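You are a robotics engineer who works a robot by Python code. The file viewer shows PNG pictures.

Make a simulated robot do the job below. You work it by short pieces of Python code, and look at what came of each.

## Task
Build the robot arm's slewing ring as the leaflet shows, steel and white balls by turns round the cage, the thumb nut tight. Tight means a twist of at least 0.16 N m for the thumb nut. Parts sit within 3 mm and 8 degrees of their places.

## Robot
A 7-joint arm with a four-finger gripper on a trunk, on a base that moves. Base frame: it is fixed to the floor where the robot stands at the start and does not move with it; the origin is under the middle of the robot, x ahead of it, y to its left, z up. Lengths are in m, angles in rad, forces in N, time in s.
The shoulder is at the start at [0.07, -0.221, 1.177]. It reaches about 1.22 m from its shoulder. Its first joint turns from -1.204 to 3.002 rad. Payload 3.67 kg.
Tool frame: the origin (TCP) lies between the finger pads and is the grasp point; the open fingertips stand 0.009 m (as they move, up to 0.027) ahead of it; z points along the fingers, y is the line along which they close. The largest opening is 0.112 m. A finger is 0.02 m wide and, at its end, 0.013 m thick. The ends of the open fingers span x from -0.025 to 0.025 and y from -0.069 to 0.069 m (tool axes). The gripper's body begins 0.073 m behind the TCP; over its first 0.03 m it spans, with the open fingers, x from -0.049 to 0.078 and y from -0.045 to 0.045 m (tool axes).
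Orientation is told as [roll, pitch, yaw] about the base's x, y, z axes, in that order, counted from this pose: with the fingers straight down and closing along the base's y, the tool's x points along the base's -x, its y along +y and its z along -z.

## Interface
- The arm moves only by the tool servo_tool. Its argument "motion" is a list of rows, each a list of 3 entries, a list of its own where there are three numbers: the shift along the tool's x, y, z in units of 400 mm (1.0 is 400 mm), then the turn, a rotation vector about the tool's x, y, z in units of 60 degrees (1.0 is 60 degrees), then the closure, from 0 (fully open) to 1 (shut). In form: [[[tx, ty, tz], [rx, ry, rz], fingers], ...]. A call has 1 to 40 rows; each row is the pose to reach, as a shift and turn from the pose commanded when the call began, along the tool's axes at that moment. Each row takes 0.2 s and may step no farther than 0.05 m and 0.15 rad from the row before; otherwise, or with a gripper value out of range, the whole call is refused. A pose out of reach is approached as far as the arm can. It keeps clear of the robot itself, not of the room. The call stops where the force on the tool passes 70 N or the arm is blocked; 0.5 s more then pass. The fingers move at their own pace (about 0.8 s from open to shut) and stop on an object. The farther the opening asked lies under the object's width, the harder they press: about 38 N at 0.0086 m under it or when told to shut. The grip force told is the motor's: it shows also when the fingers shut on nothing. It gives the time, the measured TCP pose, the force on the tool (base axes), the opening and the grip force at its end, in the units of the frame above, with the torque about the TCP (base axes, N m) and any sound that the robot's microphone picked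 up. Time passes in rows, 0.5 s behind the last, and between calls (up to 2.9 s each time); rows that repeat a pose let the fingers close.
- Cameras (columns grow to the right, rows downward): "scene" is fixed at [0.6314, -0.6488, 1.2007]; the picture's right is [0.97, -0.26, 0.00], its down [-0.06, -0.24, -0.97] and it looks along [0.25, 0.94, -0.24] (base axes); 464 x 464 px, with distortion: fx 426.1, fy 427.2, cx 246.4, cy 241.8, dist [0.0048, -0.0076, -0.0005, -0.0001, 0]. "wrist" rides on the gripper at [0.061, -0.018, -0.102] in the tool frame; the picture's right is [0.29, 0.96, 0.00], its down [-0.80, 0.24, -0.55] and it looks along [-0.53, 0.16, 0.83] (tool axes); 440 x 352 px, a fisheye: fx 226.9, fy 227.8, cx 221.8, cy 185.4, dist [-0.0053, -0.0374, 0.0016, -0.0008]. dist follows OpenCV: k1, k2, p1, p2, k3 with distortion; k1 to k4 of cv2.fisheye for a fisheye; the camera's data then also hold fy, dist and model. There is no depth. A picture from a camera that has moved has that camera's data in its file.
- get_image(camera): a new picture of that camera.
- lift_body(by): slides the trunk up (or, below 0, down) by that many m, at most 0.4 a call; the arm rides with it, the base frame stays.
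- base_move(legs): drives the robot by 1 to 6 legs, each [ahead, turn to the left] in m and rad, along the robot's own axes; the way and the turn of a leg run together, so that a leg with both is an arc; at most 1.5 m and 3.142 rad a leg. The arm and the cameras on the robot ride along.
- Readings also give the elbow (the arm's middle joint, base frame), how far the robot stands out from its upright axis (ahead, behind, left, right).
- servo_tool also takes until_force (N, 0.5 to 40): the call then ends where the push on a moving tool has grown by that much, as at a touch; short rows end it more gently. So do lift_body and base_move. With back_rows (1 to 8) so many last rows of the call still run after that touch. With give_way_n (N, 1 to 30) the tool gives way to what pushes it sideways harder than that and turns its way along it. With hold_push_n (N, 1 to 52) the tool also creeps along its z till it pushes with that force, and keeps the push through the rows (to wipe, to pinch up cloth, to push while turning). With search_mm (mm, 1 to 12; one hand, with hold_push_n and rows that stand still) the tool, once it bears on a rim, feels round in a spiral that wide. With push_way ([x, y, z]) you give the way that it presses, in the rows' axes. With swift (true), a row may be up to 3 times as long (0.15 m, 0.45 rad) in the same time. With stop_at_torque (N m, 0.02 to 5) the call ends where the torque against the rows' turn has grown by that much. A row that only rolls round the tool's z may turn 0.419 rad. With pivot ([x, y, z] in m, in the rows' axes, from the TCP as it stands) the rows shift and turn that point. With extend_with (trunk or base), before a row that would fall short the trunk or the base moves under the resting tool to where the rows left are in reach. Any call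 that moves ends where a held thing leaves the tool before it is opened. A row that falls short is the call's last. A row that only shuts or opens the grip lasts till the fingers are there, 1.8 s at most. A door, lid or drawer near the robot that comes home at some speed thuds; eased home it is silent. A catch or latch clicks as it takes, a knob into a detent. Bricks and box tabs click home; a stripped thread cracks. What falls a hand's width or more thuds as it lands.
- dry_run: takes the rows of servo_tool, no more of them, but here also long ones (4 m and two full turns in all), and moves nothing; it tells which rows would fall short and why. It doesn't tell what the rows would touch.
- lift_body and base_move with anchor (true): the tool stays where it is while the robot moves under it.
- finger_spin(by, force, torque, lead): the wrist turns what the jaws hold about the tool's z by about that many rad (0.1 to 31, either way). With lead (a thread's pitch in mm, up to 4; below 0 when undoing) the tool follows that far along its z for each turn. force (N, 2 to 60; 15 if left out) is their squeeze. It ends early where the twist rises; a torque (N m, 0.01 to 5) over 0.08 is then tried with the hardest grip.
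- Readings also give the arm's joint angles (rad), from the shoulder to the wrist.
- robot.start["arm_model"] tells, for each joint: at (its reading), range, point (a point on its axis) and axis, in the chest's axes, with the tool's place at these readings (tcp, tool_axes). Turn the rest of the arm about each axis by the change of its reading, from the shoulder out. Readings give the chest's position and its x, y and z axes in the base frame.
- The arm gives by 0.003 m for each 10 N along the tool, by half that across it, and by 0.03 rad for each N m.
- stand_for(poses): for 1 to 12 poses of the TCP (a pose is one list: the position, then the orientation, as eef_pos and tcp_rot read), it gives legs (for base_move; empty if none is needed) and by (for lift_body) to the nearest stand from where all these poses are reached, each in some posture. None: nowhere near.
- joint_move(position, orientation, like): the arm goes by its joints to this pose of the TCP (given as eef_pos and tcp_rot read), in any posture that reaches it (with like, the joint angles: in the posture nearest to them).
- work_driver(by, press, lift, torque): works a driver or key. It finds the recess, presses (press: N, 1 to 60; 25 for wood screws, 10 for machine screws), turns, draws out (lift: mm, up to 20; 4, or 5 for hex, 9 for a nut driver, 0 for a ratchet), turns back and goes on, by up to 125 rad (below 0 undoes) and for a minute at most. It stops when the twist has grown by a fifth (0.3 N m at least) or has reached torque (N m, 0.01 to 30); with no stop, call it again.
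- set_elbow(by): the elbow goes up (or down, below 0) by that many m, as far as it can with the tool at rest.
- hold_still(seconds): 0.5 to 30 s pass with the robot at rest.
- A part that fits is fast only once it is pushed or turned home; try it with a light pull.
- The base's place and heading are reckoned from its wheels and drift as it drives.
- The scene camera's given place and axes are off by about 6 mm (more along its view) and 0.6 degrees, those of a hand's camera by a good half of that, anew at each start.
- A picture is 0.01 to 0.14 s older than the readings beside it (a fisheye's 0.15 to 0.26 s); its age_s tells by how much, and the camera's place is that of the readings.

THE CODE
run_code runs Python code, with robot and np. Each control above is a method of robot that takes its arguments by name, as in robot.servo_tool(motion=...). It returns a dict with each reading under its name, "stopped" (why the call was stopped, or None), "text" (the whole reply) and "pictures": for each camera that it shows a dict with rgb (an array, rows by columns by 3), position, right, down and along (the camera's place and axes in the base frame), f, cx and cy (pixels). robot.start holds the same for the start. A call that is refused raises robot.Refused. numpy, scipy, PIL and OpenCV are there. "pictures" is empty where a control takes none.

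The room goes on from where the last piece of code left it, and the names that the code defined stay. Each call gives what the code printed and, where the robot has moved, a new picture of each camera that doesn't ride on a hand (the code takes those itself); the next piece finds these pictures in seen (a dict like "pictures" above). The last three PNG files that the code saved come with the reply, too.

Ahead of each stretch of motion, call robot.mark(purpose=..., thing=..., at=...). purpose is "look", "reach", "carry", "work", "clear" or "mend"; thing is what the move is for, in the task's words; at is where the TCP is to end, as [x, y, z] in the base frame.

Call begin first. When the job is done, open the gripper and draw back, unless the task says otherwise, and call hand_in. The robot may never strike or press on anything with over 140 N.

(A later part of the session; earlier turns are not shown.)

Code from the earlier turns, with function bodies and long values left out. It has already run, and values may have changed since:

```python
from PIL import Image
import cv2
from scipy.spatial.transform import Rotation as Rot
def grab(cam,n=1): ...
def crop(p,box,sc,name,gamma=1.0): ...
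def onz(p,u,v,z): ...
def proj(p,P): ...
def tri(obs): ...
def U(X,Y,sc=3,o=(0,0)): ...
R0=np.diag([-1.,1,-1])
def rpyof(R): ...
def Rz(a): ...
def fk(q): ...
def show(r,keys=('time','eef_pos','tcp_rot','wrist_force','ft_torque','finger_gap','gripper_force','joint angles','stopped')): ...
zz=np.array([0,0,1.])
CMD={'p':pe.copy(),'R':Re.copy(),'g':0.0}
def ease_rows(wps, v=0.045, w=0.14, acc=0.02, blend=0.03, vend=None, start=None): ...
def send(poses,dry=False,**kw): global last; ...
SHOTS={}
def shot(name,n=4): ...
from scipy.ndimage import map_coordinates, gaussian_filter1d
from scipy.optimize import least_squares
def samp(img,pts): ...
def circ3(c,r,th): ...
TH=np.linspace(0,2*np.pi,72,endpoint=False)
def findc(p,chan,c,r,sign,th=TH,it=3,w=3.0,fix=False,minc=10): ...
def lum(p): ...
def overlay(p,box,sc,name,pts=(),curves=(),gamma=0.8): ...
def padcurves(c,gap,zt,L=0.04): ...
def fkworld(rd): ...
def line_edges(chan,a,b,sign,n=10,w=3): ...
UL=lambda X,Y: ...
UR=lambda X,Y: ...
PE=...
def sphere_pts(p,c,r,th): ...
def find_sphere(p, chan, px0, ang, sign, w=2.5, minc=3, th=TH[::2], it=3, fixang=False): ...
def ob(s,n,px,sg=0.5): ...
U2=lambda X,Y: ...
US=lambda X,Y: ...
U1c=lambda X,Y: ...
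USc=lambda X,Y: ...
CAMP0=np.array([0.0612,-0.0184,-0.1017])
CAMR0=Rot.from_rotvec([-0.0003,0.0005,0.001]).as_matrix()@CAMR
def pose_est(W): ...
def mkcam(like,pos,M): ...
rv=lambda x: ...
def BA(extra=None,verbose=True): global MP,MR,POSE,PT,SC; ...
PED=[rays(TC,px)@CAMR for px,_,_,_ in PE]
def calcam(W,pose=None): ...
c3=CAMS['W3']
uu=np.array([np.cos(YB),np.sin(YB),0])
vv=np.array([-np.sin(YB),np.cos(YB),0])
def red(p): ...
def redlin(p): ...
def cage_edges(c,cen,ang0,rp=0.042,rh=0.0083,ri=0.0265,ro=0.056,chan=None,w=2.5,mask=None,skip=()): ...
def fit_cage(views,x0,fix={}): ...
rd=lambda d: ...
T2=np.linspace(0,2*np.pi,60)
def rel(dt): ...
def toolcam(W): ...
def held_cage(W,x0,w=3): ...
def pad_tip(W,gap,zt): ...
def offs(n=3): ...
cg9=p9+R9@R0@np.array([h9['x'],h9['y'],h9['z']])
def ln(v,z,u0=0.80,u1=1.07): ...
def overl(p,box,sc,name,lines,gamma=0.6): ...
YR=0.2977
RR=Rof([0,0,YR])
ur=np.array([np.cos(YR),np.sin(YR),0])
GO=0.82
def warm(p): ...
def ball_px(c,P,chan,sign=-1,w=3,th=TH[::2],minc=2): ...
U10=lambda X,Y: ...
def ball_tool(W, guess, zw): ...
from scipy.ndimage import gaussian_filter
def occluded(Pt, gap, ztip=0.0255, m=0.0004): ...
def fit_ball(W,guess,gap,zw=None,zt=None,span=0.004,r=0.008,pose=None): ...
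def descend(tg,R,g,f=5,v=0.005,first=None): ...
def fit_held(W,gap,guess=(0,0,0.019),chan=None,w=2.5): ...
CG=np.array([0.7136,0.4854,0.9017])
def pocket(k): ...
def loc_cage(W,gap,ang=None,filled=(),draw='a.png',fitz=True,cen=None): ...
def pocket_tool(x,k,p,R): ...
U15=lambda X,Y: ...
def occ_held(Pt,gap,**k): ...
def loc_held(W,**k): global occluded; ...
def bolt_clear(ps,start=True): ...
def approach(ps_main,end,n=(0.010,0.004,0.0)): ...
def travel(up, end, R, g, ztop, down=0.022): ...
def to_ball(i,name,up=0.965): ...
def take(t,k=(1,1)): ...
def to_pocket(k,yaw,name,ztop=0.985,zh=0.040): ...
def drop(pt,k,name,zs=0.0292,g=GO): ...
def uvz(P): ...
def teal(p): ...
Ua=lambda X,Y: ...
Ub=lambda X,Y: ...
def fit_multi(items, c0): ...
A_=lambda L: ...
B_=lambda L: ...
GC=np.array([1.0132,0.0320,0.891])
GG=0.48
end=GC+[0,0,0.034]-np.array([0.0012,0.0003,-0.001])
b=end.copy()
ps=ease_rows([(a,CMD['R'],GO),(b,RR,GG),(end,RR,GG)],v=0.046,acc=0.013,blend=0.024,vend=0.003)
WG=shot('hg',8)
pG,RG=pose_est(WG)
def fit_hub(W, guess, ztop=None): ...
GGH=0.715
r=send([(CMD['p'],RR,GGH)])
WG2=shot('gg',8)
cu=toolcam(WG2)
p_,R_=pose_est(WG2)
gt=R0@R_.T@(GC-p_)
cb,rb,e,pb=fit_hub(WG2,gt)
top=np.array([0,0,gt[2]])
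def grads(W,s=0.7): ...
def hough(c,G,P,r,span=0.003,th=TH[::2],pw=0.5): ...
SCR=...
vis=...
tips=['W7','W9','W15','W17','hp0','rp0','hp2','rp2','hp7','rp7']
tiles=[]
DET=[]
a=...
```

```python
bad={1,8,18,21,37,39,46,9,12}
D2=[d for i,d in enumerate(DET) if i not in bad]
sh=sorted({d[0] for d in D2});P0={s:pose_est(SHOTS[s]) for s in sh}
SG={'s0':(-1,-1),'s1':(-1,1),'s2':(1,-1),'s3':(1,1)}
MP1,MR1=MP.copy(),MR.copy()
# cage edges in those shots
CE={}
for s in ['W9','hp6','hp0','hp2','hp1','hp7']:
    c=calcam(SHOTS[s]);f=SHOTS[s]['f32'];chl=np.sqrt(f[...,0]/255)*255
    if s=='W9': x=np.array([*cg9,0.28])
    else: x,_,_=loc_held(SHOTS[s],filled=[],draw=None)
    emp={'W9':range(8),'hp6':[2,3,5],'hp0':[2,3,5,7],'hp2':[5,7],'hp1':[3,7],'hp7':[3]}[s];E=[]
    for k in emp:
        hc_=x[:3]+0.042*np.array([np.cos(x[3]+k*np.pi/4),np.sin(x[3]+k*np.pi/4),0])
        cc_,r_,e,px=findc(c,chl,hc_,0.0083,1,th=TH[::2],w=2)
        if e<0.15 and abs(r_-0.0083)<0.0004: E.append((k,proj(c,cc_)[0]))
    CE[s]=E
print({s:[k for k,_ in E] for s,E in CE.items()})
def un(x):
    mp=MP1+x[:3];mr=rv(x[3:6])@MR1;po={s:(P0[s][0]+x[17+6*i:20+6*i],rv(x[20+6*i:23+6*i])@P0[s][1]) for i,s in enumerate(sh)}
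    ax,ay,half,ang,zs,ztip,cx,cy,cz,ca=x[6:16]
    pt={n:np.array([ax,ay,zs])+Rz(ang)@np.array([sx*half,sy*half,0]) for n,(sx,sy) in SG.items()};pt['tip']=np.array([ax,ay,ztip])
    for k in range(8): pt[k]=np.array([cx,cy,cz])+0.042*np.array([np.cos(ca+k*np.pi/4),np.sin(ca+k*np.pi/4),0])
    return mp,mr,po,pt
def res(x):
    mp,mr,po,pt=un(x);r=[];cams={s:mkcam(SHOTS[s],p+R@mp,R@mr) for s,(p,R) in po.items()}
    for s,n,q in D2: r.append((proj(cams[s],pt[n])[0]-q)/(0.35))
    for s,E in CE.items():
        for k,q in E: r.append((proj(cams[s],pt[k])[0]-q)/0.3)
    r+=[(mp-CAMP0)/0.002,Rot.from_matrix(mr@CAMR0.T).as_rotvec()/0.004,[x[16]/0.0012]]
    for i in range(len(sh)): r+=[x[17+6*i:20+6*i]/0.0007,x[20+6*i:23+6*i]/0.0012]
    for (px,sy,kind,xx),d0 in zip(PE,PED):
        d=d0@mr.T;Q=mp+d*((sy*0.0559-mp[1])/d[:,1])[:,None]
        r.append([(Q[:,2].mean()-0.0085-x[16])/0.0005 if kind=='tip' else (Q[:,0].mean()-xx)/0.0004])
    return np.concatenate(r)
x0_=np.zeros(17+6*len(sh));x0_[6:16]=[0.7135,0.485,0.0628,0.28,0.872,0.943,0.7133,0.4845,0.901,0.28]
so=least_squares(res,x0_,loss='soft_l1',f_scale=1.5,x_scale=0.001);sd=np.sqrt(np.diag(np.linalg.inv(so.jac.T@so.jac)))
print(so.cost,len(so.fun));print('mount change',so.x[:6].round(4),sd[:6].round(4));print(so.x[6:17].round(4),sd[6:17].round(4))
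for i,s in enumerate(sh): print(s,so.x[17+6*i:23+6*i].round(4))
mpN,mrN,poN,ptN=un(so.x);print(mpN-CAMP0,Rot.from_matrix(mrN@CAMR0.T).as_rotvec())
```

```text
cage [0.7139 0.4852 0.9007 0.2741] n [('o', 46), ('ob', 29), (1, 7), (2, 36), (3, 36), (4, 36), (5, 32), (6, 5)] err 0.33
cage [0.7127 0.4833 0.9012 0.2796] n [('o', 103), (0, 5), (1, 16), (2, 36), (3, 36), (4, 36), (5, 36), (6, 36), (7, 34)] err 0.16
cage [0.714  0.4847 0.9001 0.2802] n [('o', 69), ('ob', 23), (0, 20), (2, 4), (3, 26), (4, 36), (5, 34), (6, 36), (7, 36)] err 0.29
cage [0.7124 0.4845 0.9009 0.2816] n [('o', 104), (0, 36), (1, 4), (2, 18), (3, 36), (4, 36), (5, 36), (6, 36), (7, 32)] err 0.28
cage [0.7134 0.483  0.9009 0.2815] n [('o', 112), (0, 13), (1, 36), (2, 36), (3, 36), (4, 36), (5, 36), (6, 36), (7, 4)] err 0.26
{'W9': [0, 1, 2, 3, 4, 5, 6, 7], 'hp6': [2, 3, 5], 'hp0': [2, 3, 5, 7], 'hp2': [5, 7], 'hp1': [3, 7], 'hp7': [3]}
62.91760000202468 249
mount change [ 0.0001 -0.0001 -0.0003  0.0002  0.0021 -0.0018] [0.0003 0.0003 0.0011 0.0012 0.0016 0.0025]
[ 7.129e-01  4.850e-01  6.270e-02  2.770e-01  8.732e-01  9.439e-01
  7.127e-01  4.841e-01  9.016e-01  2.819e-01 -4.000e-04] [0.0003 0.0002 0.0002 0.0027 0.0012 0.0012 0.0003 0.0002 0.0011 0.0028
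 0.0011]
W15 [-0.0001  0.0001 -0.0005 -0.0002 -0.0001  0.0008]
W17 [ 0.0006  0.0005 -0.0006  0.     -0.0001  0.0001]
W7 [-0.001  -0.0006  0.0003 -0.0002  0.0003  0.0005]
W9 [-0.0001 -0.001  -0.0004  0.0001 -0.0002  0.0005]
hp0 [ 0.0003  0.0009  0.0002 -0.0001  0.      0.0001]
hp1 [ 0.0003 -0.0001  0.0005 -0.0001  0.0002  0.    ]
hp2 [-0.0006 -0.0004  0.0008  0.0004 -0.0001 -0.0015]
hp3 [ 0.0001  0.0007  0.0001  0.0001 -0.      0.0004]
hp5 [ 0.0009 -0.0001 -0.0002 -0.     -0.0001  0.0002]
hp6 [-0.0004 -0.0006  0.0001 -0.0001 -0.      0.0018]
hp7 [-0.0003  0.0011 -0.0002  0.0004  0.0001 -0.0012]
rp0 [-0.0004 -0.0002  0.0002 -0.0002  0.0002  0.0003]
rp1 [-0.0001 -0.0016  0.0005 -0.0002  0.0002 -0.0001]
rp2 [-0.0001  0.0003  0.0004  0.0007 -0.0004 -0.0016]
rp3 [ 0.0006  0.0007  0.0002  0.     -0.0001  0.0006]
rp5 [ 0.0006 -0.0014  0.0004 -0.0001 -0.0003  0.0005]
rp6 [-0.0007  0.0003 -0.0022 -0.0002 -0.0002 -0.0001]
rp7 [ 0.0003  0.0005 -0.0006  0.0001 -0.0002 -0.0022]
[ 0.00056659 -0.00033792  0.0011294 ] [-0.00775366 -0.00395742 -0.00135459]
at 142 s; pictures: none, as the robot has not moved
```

```python
MP,MR=mpN.copy(),mrN.copy();PL={n:ptN[n].copy() for n in list(SG)+['tip']};AX=PL['tip']*[1,1,0]
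def teeth_fit(W,zu,guess=(0,0),gap=0.0412):
    c=toolcam(W);f=W['f32'];ch=f[...,1]-f[...,0];th=np.linspace(0,2*np.pi,960,endpoint=False);cen=np.array([*guess,zu])
    P=circ3(cen,0.058,th);ok=~occluded(P@R0,gap,ztip=0.027,m=0.003)
    s=((P[:,:2]-c['position'][:2])*np.stack([np.cos(th),np.sin(th)],1)).sum(1);ok&=s>-0.004
    rr=np.arange(0.052,0.065,0.0001);uv=proj(c,(cen+rr[None,:,None]*np.stack([np.cos(th),np.sin(th),0*th],1)[:,None]).reshape(-1,3)).reshape(len(th),len(rr),2)
    pr=samp(ch,uv);d=gaussian_filter1d(pr,5,axis=1,order=1);re=rr[d.argmin(1)];ok&=(uv[:,-1,1]>2)&(d.min(1)<-0.5)
    t=th[ok];y=re[ok];best=None
    for N in range(40,64):
        A=np.c_[np.ones_like(t),np.cos(t),np.sin(t),np.cos(N*t),np.sin(N*t),np.cos(2*N*t),np.sin(2*N*t)];w=np.ones_like(t)
        for _ in range(5): x=np.linalg.lstsq(A*w[:,None],y*w,rcond=None)[0];e=y-A@x;w=1/np.sqrt(1+(e/0.0006)**2)
        if best is None or np.median(np.abs(e))<best[0]: best=(np.median(np.abs(e)),N,x)
    return cen[:2]+best[2][1:3],best[2][0],best[1],best[0],ok.sum()
pgg,Rgg=pose_est(WG2)
for zd in (0.8725,0.8735,0.8745):
    print(zd,'gg',teeth_fit(WG2,zd-pgg[2]),'| hg',teeth_fit(WG,zd-pG[2],gap=0.058)[:2])
cu=toolcam(WG2);G=grads(WG2)
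for zt_ in(0.890,0.891,0.892):
    for r_ in (0.014,0.0143,0.021,0.0213):
        q,s_,a=hough(cu,G,[-0.0005,0,zt_-pgg[2]],r_,span=0.002,th=TH);print(zt_,r_,onz(cu,*q,zt_-pgg[2]).round(4),round(s_,2))
```

```text
0.8725 gg (array([-0.00160749,  0.00041388]), np.float64(0.05912112645185133), 49, np.float64(0.0003469032918547929), np.int64(445)) | hg (array([0.00077687, 0.00049402]), np.float64(0.05914691985314281))
0.8735 gg (array([-0.00192254,  0.00021532]), np.float64(0.058608453108124826), 50, np.float64(0.00032693996450694485), np.int64(445)) | hg (array([0.00037438, 0.00037773]), np.float64(0.05874155473294301))
0.8745 gg (array([-2.40424947e-03,  4.32074902e-05]), np.float64(0.05820894981744099), 50, np.float64(0.00027646369546335814), np.int64(445)) | hg (array([-4.24362654e-05,  3.04297020e-04]), np.float64(0.058357852273931456))
0.89 0.014 [-0.0007  0.0006 -0.0126] 3.97
0.89 0.0143 [-0.0007  0.0006 -0.0126] 4.24
0.89 0.021 [-0.0007  0.0003 -0.0126] 3.89
0.89 0.0213 [-0.0008  0.0007 -0.0126] 4.11
0.891 0.014 [-0.0012  0.0004 -0.0116] 4.07
0.891 0.0143 [-0.0012  0.0005 -0.0116] 4.25
0.891 0.021 [-0.0012  0.0003 -0.0116] 3.99
0.891 0.0213 [-0.0013  0.0005 -0.0116] 4.12
0.892 0.014 [-0.0017  0.0002 -0.0106] 4.14
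0.892 0.0143 [-0.0018  0.0003 -0.0106] 4.25
0.892 0.021 [-0.0018  0.0003 -0.0106] 4.1
0.892 0.0213 [-0.0018  0.0003 -0.0106] 4.09
at 142 s; pictures: none, as the robot has not moved
```

```python
GH_=np.array([-0.0016,0.0002,0])
OFFA=np.array([0.0008,0.0008,-0.0008])
end=AX-Rz(YR)@GH_+[0,0,0.9885]-OFFA
a=CMD['p'].copy();a[2]=0.975;b=end.copy();b[2]=1.015
ps=ease_rows([(a,RR,GGH),(b,RR,GGH),(end,RR,GGH)],v=0.042,acc=0.011,blend=0.022,vend=0.003)
print([(np.linalg.norm((p_-AX)[:2]).round(3),p_[2].round(3)) for p_,_,_ in ps[-9:]])
robot.mark(purpose='carry',thing='gear',at=[float(end[0]),float(end[1]),0.944])
r=send(ps);show(r)
def loc_plate(W,names,draw='a.png',span=0.003):
    p,R=pose_est(W);c=calcam(W);G=grads(W);det=[]
    for n in names:
        q,s_,a=hough(c,G,PL[n],0.0032 if n=='tip' else 0.0034,span=span);det.append((n,q,a))
    def res(x):
        R2=rv(x[3:])@R;c2=mkcam(W,p+x[:3]+R2@MP,R2@MR)
        return np.concatenate([(proj(c2,PL[n])[0]-q)/0.3 for n,q,a in det]+[x[:2]/0.002,[x[2]/0.0007],x[3:5]/0.001,[x[5]/0.002]])
    so=least_squares(res,np.zeros(6),x_scale=0.001);p2=p+so.x[:3];R2=rv(so.x[3:])@R
    print('pose fix',so.x.round(4),'res',so.fun[:2*len(det)].round(1),'tcp',p2.round(4),rpyof(R2).round(4))
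    if draw: overlay(c,(70,0,390,260),4.2,draw,pts=[a[::2] for n,q,a in det],gamma=0.9)
    return p2,R2
WA=shot('ga',8);p2,R2=loc_plate(WA,['s0','s1'])
print('in hand',teeth_fit(WA,0.8735-pgg[2])[:2])
def gear_err(p2,R2): return AX[:2]-(p2+R2@R0@(GH_+[0,0,-0.038]))[:2]
print('move needed',gear_err(p2,R2))
crop(grab('scene',4),(125,170,215,275),11,'b.png',0.6)
```

```text
[(np.float64(0.174), np.float64(1.002)), (np.float64(0.133), np.float64(1.005)), (np.float64(0.091), np.float64(1.008)), (np.float64(0.055), np.float64(1.011)), (np.float64(0.026), np.float64(1.013)), (np.float64(0.006), np.float64(1.013)), (np.float64(0.001), np.float64(1.002)), (np.float64(0.001), np.float64(0.992)), (np.float64(0.001), np.float64(0.989))]
{'time': 147.3, 'eef_pos': [0.7136, 0.4852, 0.989], 'tcp_rot': [0.001, -0.001, 0.299], 'wrist_force': [-0.4, 0.8, 0.2], 'ft_torque': [0.0, 0.01, 0.0], 'finger_gap': 0.0409, 'gripper_force': 30.5, 'joint angles': [1.962, 0.08, 1.241, 1.801, -1.237, -1.213, 1.689], 'stopped': None}
ga cmd [0.7137 0.4845 0.9893] [0.     0.     0.2977] | read [0.7136, 0.4852, 0.989] [0.001, -0.001, 0.299] | cam [0.7144 0.4844 0.9885] [ 0.0023 -0.0008  0.2981]
pose fix [ 0.0003  0.0007  0.0005  0.      0.0001 -0.0017] res [-0.3 -1.1  0.1  1.2] tcp [0.7144 0.4854 0.9894] [ 0.0012 -0.0012  0.2971]
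in hand (array([-0.00207791,  0.00022719]), np.float64(0.05820641344525494))
move needed [ 0.00010715 -0.00023894]
at 147 s; pictures: scene, a.png, b.png
```

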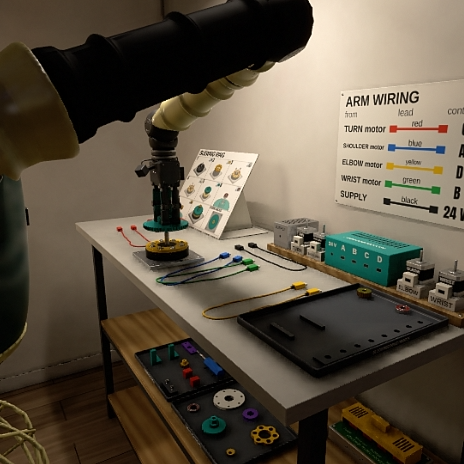

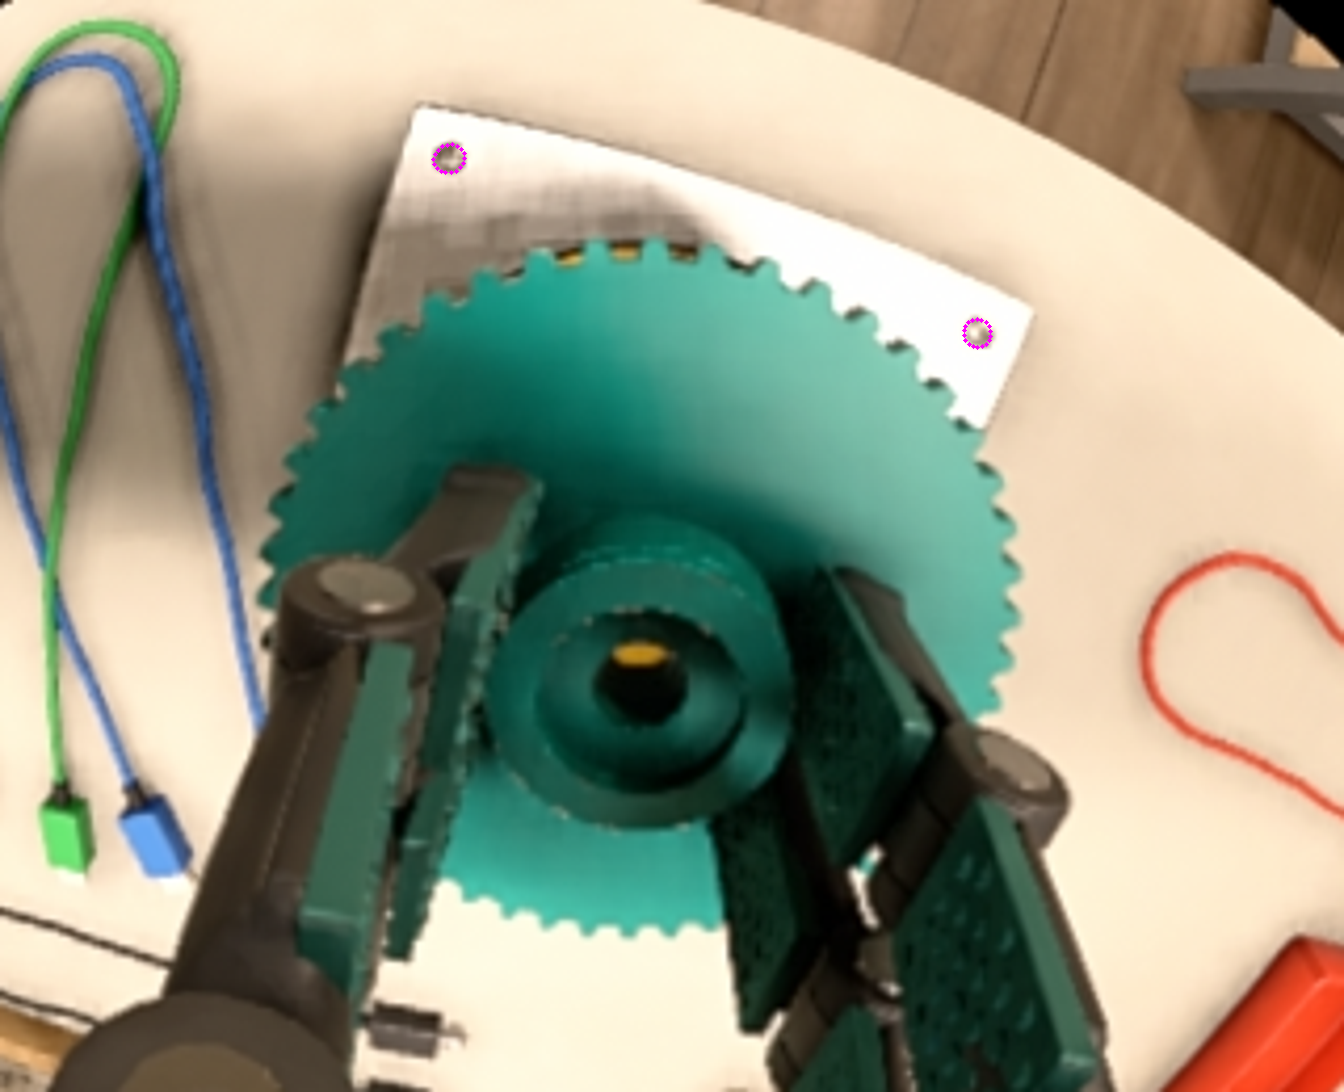

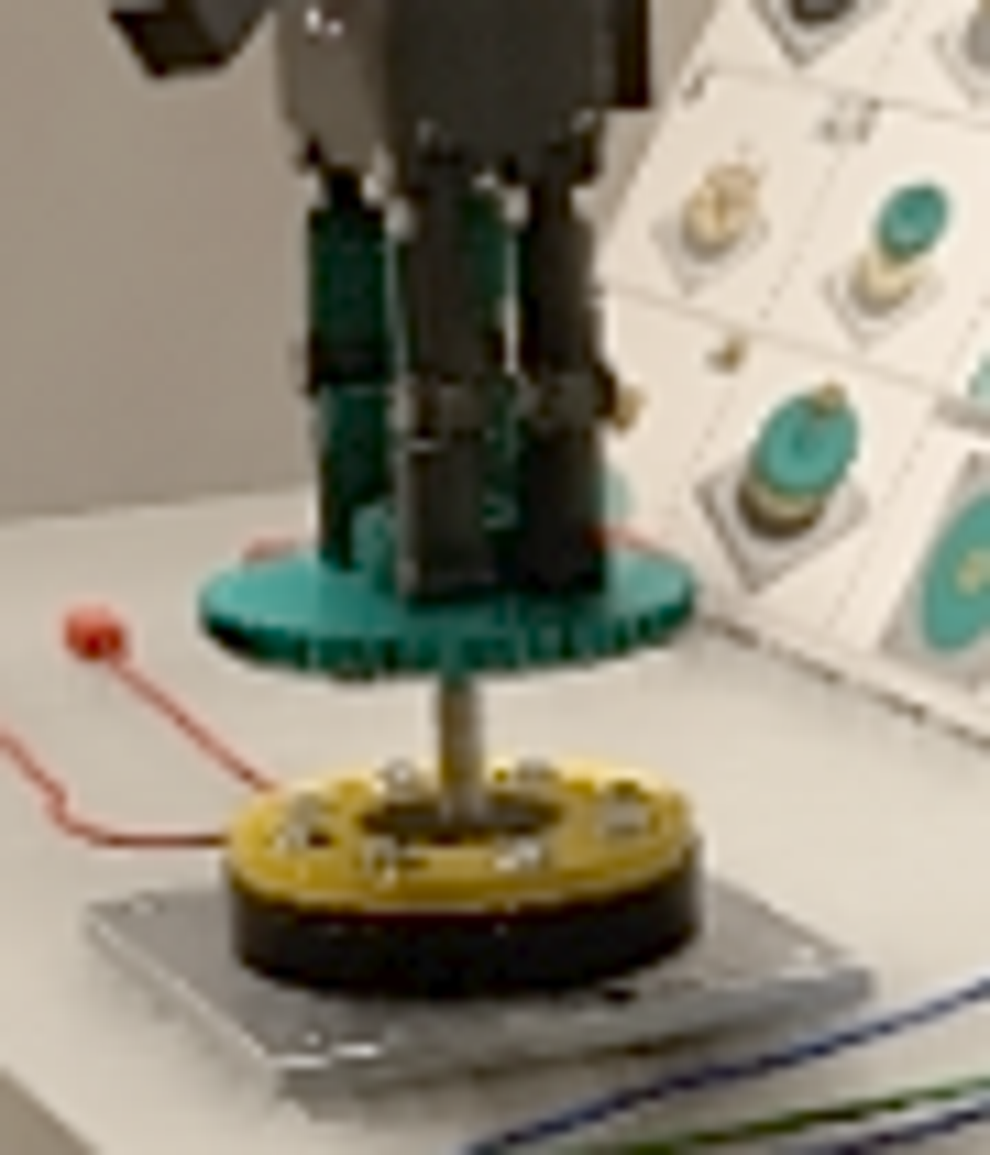

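```python
tg=CMD['p']+[0.0002,-0.0001,0];tg[2]=0.940
r=descend(tg,RR,GGH,f=6,v=0.005);print(r['text'])
WB=shot('gb',8);p2,R2=loc_plate(WB,['s0','s1'])
print('in hand',teeth_fit(WB,0.8735-pgg[2])[:2],'move needed',gear_err(p2,R2))
crop(grab('scene',4),(125,170,215,275),11,'b.png',0.6)
```

```text
time: 149.7
eef_pos: [0.7156, 0.4851, 0.9413]
tcp_rot: [0.003, -0.001, 0.299]
wrist_force: [-0.3, 4.0, 2.8]
ft_torque: [0.0, -0.01, -0.02]
finger_gap: 0.0409
gripper_force: 30.2
joint angles: [1.916, 0.065, 1.199, 1.801, -1.292, -1.168, 1.709]
elbow: [0.8715, 0.0627, 1.3387]
joints allow a turn about the tool's z of: [1.745, -4.712]
trunk travel left (down, up): [-0.627, 0.213]
robot x, y, heading: [0.2664, 0.0545, 0.389]
stands out: [0.663, 0.28, 0.3, 0.304]
chest position: [0.2643, 0.0525, 1.1761]
chest axes: [[0.9239, 0.3827, -0.0002], [-0.3827, 0.9239, -0.0001], [0.0001, 0.0001, 1.0]]
gb cmd [0.7139 0.4844 0.94  ] [0.     0.     0.2977] | read [0.7156, 0.4851, 0.9413] [0.003, -0.001, 0.299] | cam [0.7151 0.4845 0.9416] [ 0.0034 -0.0009  0.297 ]
pose fix [-0.0001  0.0002  0.0022  0.      0.0003 -0.0018] res [-1.2 -1.2  1.   1.4] tcp [0.7151 0.4849 0.9434] [ 0.0029 -0.0011  0.2965]
in hand (array([-0.00205266,  0.00019404]), np.float64(0.058137538362109276)) move needed [-0.00063052  0.00024111]
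at 150 s; pictures: scene, a.png, b.png
```

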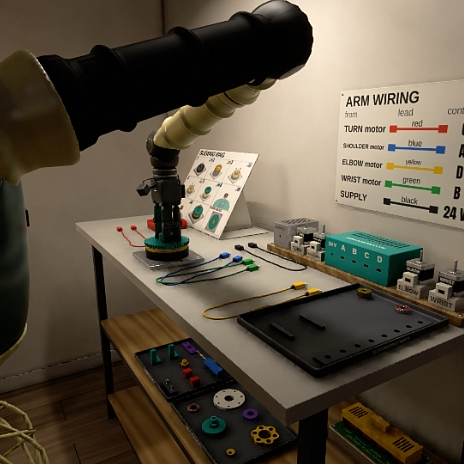

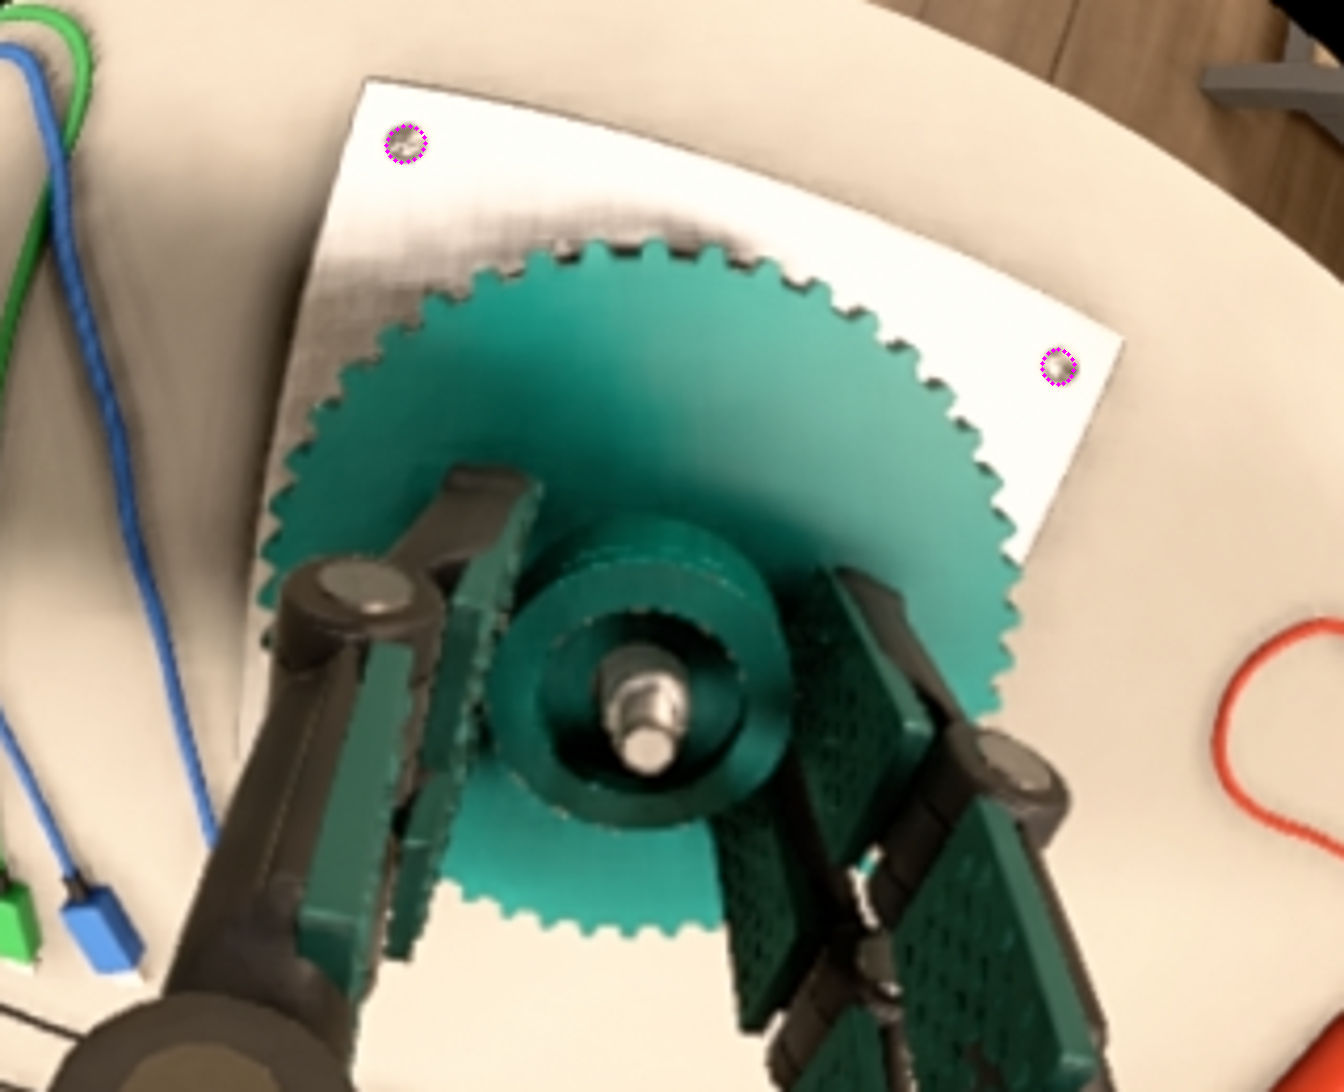

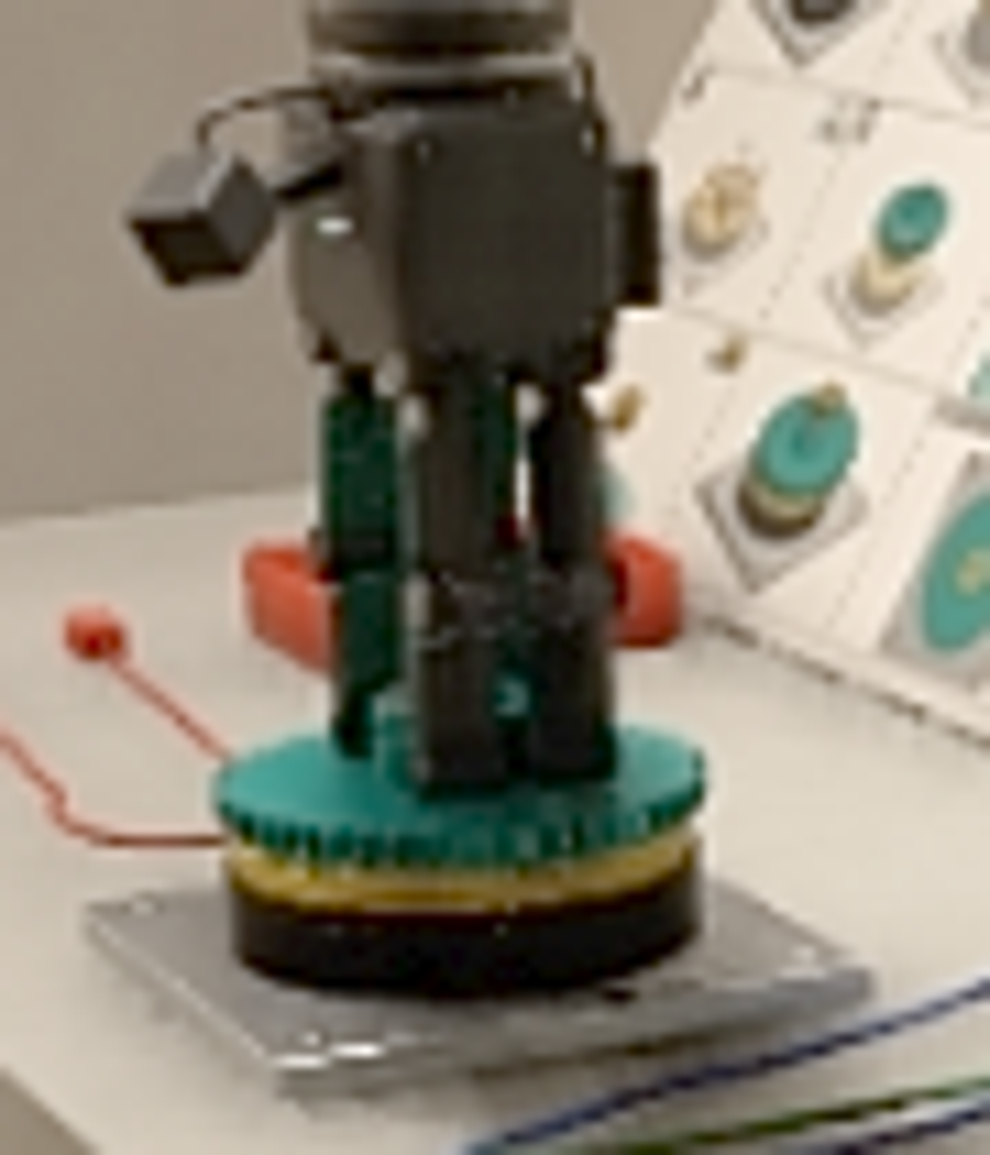

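```python
robot.mark(purpose='clear',thing='gear',at=list(map(float,CMD['p']+[0,0,0.04])))
r=send([(CMD['p'],RR,0.55)]);show(r)
WC=shot('gc',8);p2,R2=loc_plate(WC,['s0','s1','tip'],draw=None)
print('gear in tool',teeth_fit(WC,0.8735-pgg[2],gap=0.05)[:2])
cC=mkcam(WC,p2+R2@MP,R2@MR);G=grads(WC)
for z in(0.930,0.932,0.934):
    q,s_,a=hough(cC,G,AX+[0,0,z],0.0143,span=0.002,th=TH);print('recess',z,onz(cC,*q,z).round(4),round(s_,2))
overlay(cC,(180,115,270,205),12,'a.png',gamma=0.55)
cG=calcam(WG)
Ls=[(np.array([u*uu+v*vv+0.8735*zz for v in np.linspace(-0.39,-0.2,40)]),col) for u,col in[(1.090,(255,0,0)),(1.095,(0,255,0)),(1.100,(0,0,255))]]
Ls+=[(ln(v,0.8735,0.9,1.1),col) for v,col in[(-0.200,(255,0,0)),(-0.195,(0,255,0)),(-0.190,(0,0,255))]]
Ls+=[(circ3(PT['brg']*[1,1,0]+[0,0,0.871],0.014,TH[::3]),(255,255,0)),(circ3([1.0835,0.0915,0.877],0.0145,TH[::3]),(255,0,255))]
overl(c3,(130,190,270,270),9,'b.png',Ls);overl(cG,(130,150,330,275),6.5,'c.png',Ls)
```

```text
{'time': 150.7, 'eef_pos': [0.7149, 0.4843, 0.9416], 'tcp_rot': [-0.001, 0.0, 0.297], 'wrist_force': [-0.1, -0.2, 0.3], 'ft_torque': [0.0, 0.03, 0.0], 'finger_gap': 0.0499, 'gripper_force': 0.1, 'joint angles': [1.916, 0.065, 1.197, 1.799, -1.288, -1.168, 1.707], 'stopped': None}
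gc cmd [0.7139 0.4844 0.94  ] [0.     0.     0.2977] | read [0.7149, 0.4843, 0.9416] [-0.001, 0.0, 0.297] | cam [0.7164 0.4843 0.9416] [1.100e-03 1.000e-04 2.953e-01]
pose fix [-0.0001  0.0004  0.0005  0.0007  0.0002 -0.0021] res [-0.8  0.2  2.   1.9 -0.7 -1.3] tcp [0.7156 0.4845 0.9417] [9.000e-04 2.000e-04 2.942e-01]
gear in tool (array([-0.00250869,  0.00057718]), np.float64(0.05814480625137579))
recess 0.93 [0.7138 0.4849 0.93  ] 4.9
recess 0.932 [0.713  0.4843 0.932 ] 4.69
recess 0.934 [0.7121 0.4836 0.934 ] 4.38
at 151 s; pictures: scene, a.png, b.png, c.png
```

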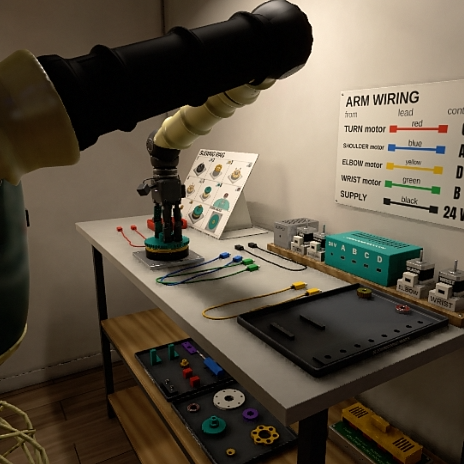

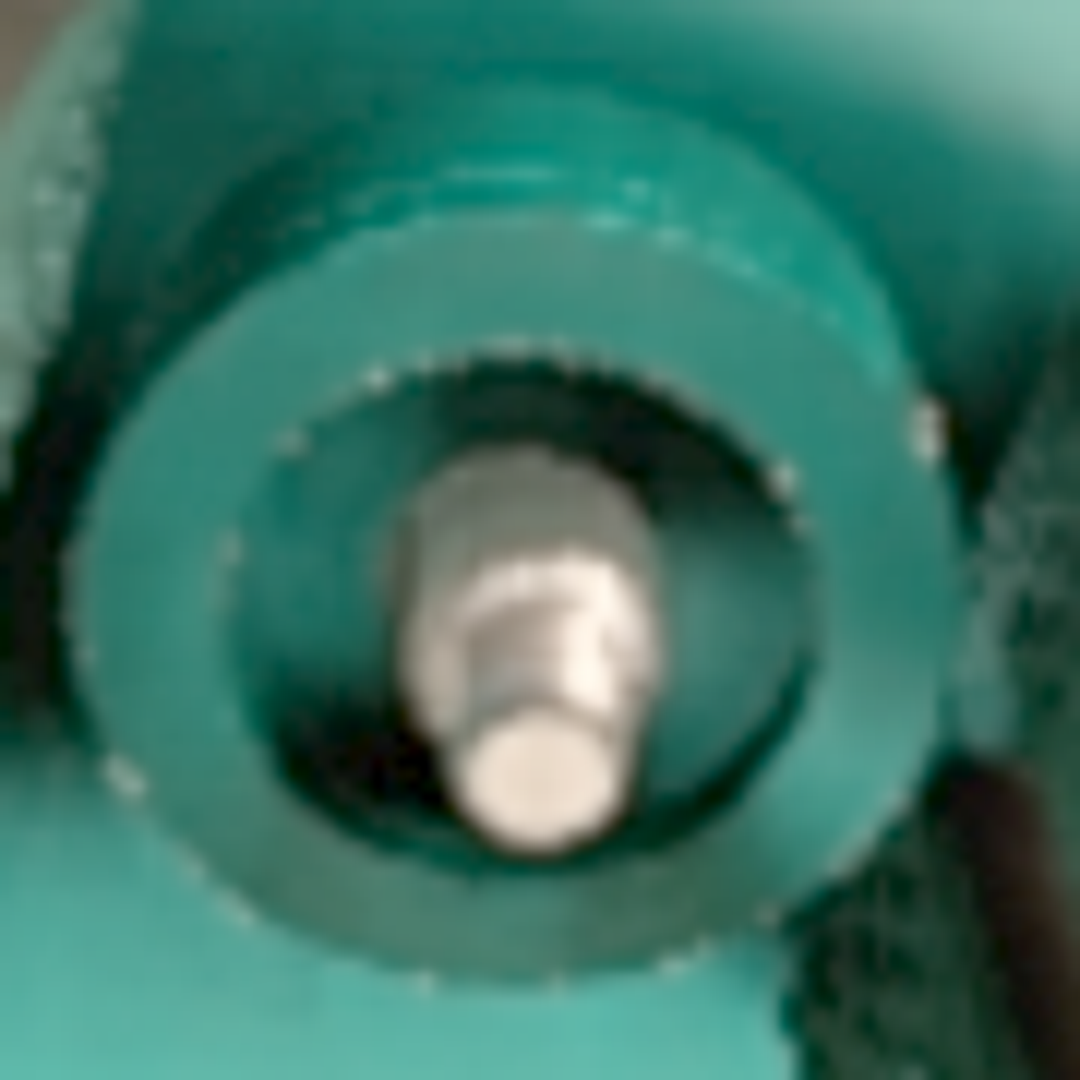

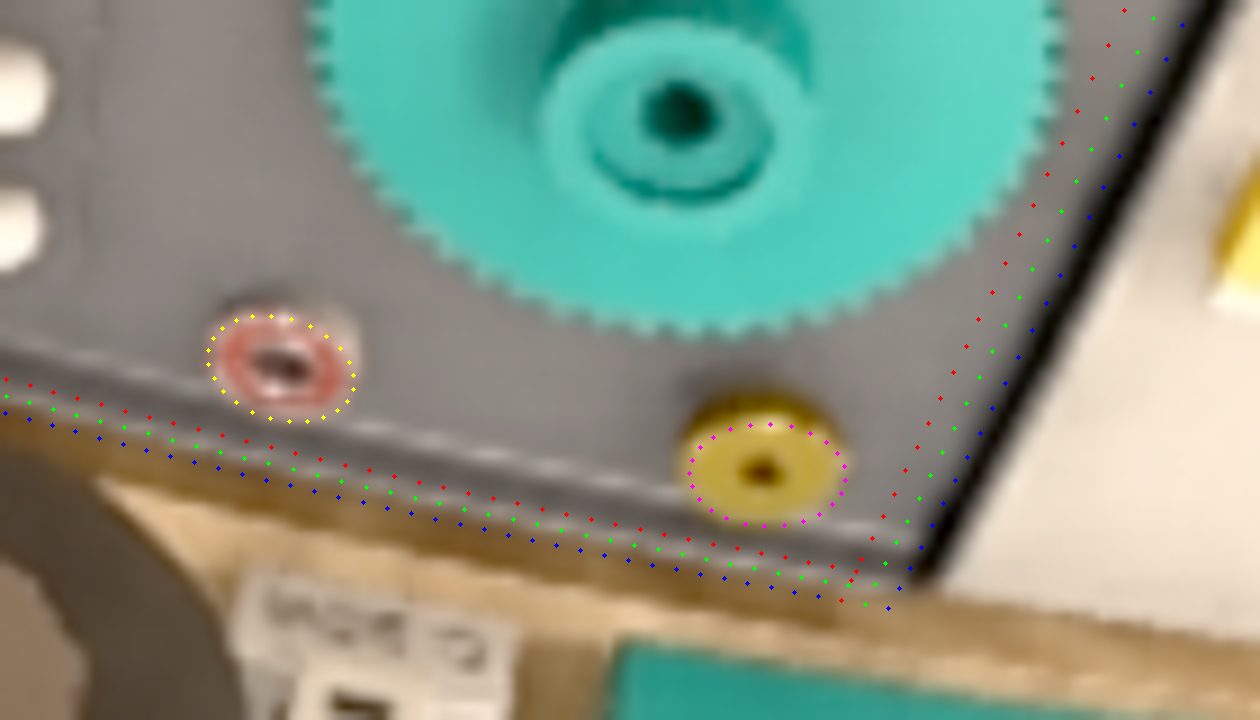

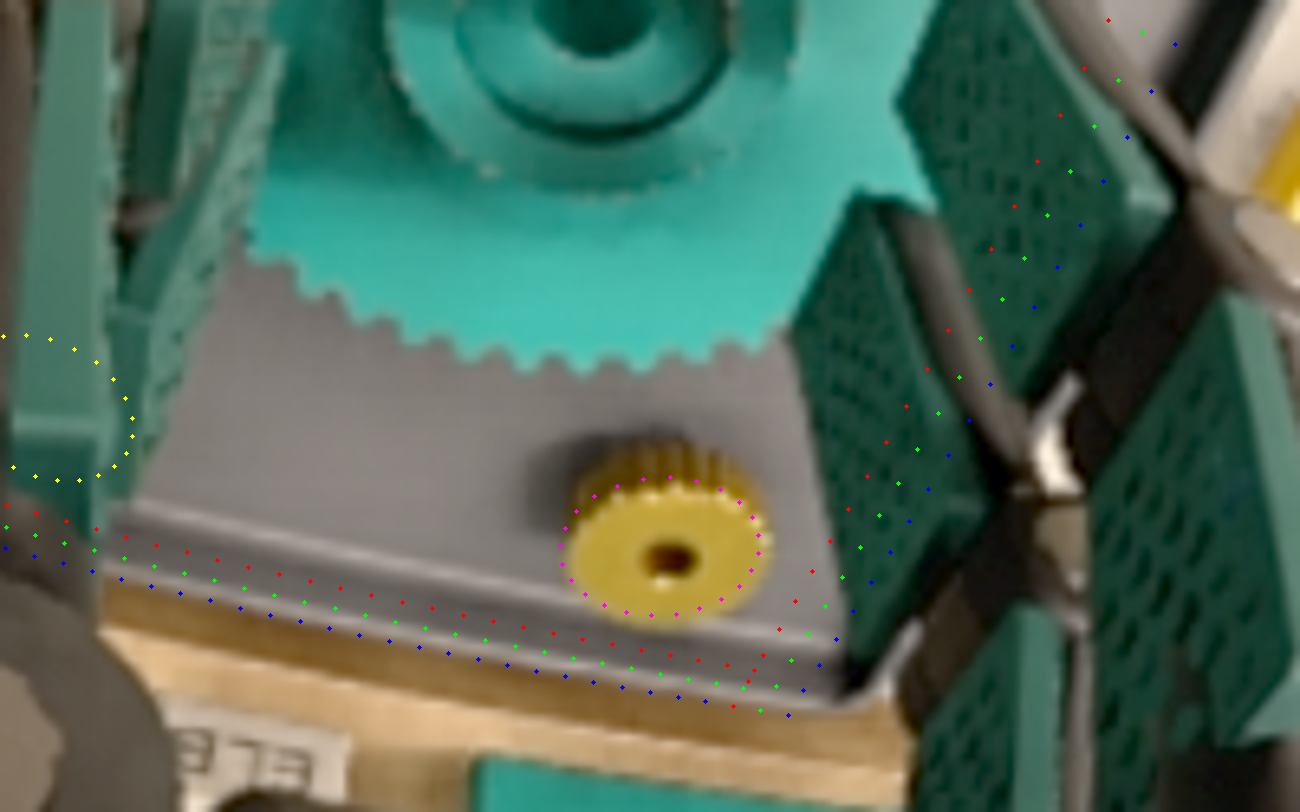

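```python
BRG=np.array([1.1172,0.0058,0.8715]);GB=0.66
end=BRG-0.0085*ur+[0,0,0.037]-np.array([0.0015,0.0005,-0.001])
a=CMD['p'].copy();a[2]=0.992;b=end.copy();b[2]=0.955
ps=ease_rows([(a,RR,0.55),(b,RR,GB),(end,RR,GB)],v=0.046,acc=0.013,blend=0.022,vend=0.003)
print([(np.linalg.norm((p_-AX)[:2]).round(3),p_[2].round(3)) for p_,_,_ in ps[:6]])
robot.mark(purpose='reach',thing='bearing',at=list(map(float,BRG-0.0085*ur+[0,0,0.022])))
r=send(ps);show(r)
WH=shot('hbr',8);cH=calcam(WH);pH,RH=pose_est(WH)
Ls=[(np.array([u*uu+v*vv+0.8735*zz for v in np.linspace(-0.39,-0.2,60)]),col) for u,col in[(1.090,(255,0,0)),(1.095,(0,255,0))]]+[(circ3(BRG,0.014,TH[::3]),(255,255,0))]
overl(cH,(165,95,295,235),9,'a.png',Ls)
```

```text
[(np.float64(0.001), np.float64(0.952)), (np.float64(0.002), np.float64(0.976)), (np.float64(0.023), np.float64(0.991)), (np.float64(0.066), np.float64(0.988)), (np.float64(0.109), np.float64(0.986)), (np.float64(0.152), np.float64(0.983))]
{'time': 156.0, 'eef_pos': [1.1076, 0.0028, 0.9079], 'tcp_rot': [0.0, -0.003, 0.302], 'wrist_force': [0.1, 0.2, 0.3], 'ft_torque': [-0.06, 0.02, 0.02], 'finger_gap': 0.0387, 'gripper_force': 0.0, 'joint angles': [1.93, 0.958, 0.983, 1.726, -1.408, -1.257, 0.773], 'stopped': None}
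hbr cmd [1.1076 0.0028 0.9095] [0.     0.     0.2977] | read [1.1076, 0.0028, 0.9079] [0.0, -0.003, 0.302] | cam [1.1074 0.0024 0.9092] [ 0.0004 -0.0023  0.3013]
at 156 s; pictures: scene, a.png
```

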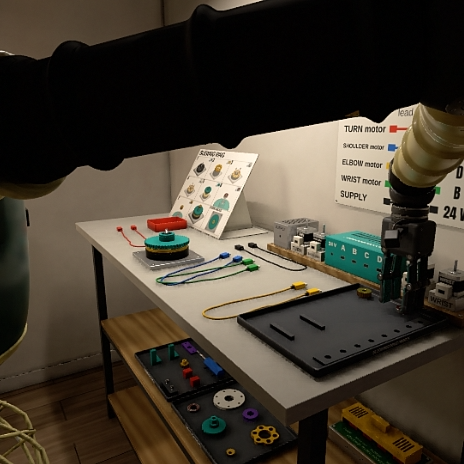

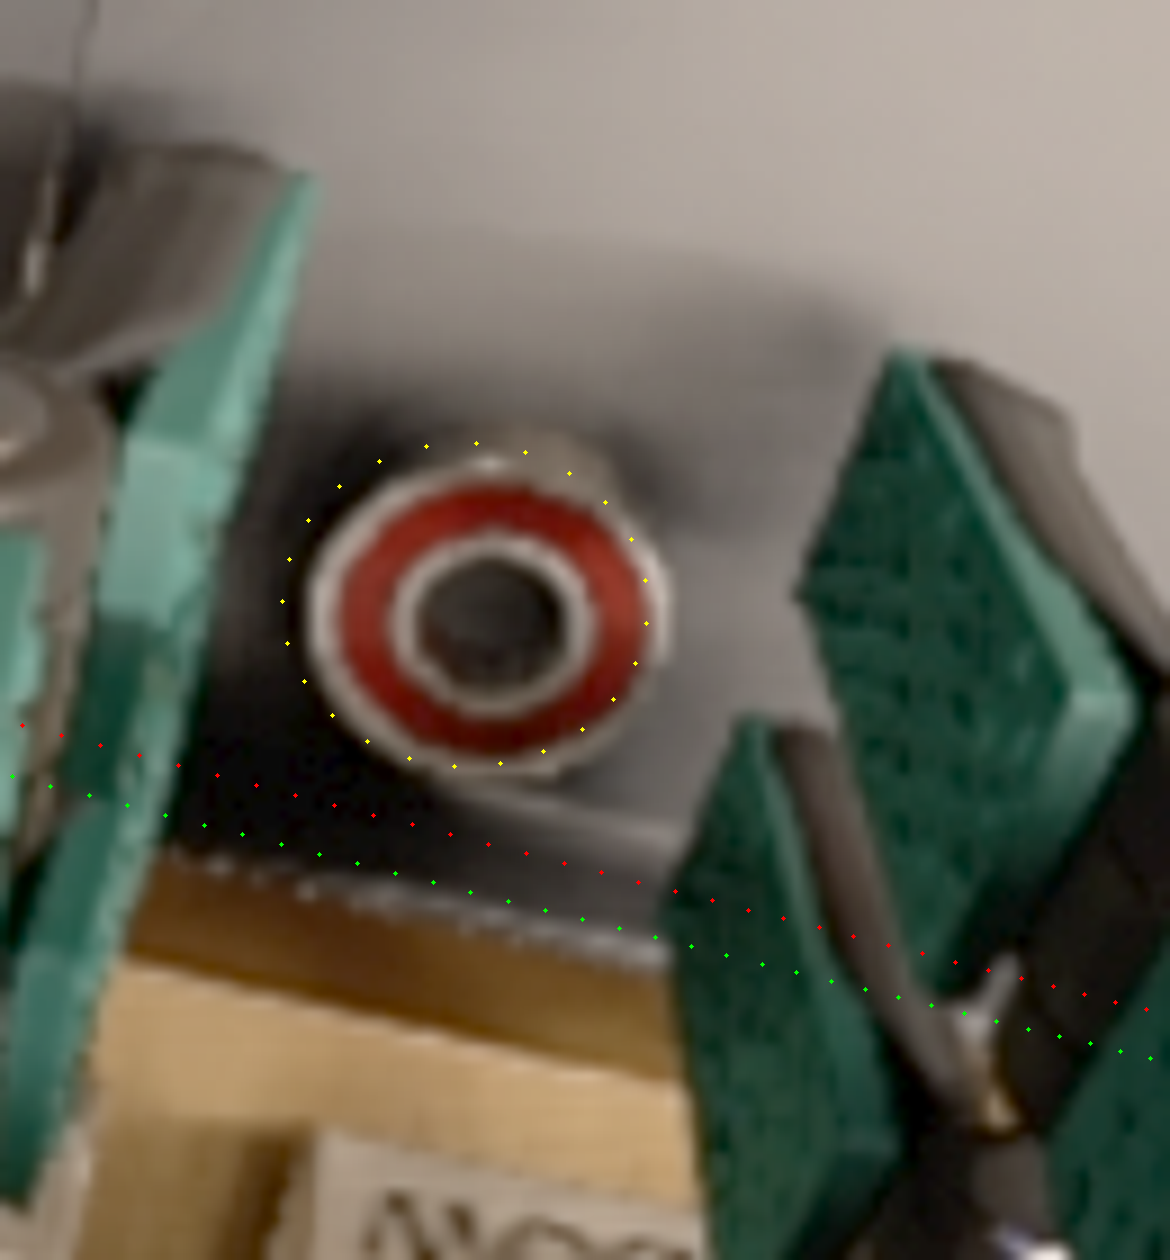

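```python
def fit_brg(W,guess,th=TH):
    # in the upright tool frame, on the plane z=guess[2]
    c=toolcam(W);f=W['f32'];g=np.sqrt(f[...,1]/255)*255;out=[];C=np.array(guess,float)
    for r_,sg in((0.0115,1),(0.008,-1),(0.006,1)):
        c_,r2,e,px=findc(c,g,C,r_,sg,th=th,w=3 if not out else 1.8,minc=5);out.append((c_,r2,e,px));C=out[0][0].copy()
    print([(o[0][:2].round(4).tolist(),round(o[1],5),round(o[2],2)) for o in out])
    return np.mean([o[0] for o in out[:2]],0),out
cu=toolcam(WH);g0=onz(cu,*U(491,618,9,(165,95)),0.8715-pH[2])
bt,out=fit_brg(WH,g0);print(bt)
print('outer',findc(cu,lum(WH),bt,0.014,-1,th=np.r_[np.linspace(-2.2,-0.3,20),np.linspace(0.8,1.8,8)],w=1.5,minc=4)[:3])
q=proj(cu,bt)[0];print(tri([(cH,*q),(c3,*U(282,367,9,(130,190))),(SC,*U(1015,310,11,(310,280)))]))
```

```text
[([0.0102, 0.0022], np.float64(0.01182), np.float64(0.13)), ([0.0104, 0.0022], np.float64(0.00803), np.float64(0.14)), ([0.0103, 0.002], np.float64(0.00575), np.float64(0.07))]
[ 0.01030713  0.00218172 -0.03712407]
outer (array([ 0.01042714,  0.00214376, -0.03712407]), np.float64(0.014007593857029967), np.float64(0.0688507566944125))
(array([1.11794201, 0.00700415, 0.86965047]), [0.0018175739069339406, 0.0015868155384871094, 0.0005415249662057878])
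at 156 s; pictures: none, as the robot has not moved
```

```python
r=descend(rel([-0.0018,0.0018,0.0152]),RR,GB,f=4,v=0.005,first=rel([-0.0018,0.0018,0.005]));show(r)
GBH=0.80
r=send([(CMD['p'],RR,GBH)]);show(r)
WI=shot('gbr',8);pI,RI=pose_est(WI);cu=toolcam(WI)
bt,out=fit_brg(WI,[0.008,0,0.8715-pI[2]]);print(bt)
overlay(cu,(175,110,285,220),10,'a.png',pts=[o[3] for o in out],gamma=0.55)
```

```text
{'time': 157.4, 'eef_pos': [1.1089, 0.0052, 0.8935], 'tcp_rot': [0.0, -0.003, 0.302], 'wrist_force': [0.2, -0.8, -0.4], 'ft_torque': [0.03, 0.0, 0.0], 'finger_gap': 0.0387, 'gripper_force': 0.0, 'joint angles': [1.915, 0.949, 0.972, 1.717, -1.414, -1.232, 0.773], 'stopped': None}
{'time': 158.3, 'eef_pos': [1.1091, 0.0055, 0.8934], 'tcp_rot': [0.002, -0.001, 0.302], 'wrist_force': [-0.4, -0.2, -0.4], 'ft_torque': [0.0, 0.01, 0.0], 'finger_gap': 0.0275, 'gripper_force': 18.6, 'joint angles': [1.915, 0.948, 0.972, 1.716, -1.412, -1.232, 0.771], 'stopped': None}
gbr cmd [1.1088 0.0051 0.8943] [0.     0.     0.2977] | read [1.1091, 0.0055, 0.8934] [0.002, -0.001, 0.302] | cam [1.1083 0.0038 0.8942] [ 0.0027 -0.0011  0.3015]
[([0.0088, 0.0004], np.float64(0.01196), np.float64(0.14)), ([0.0087, 0.0003], np.float64(0.00805), np.float64(0.12)), ([0.0087, 0.0002], np.float64(0.00589), np.float64(0.06))]
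[ 0.00874479  0.00033577 -0.02249654]
at 158 s; pictures: scene, a.png
```

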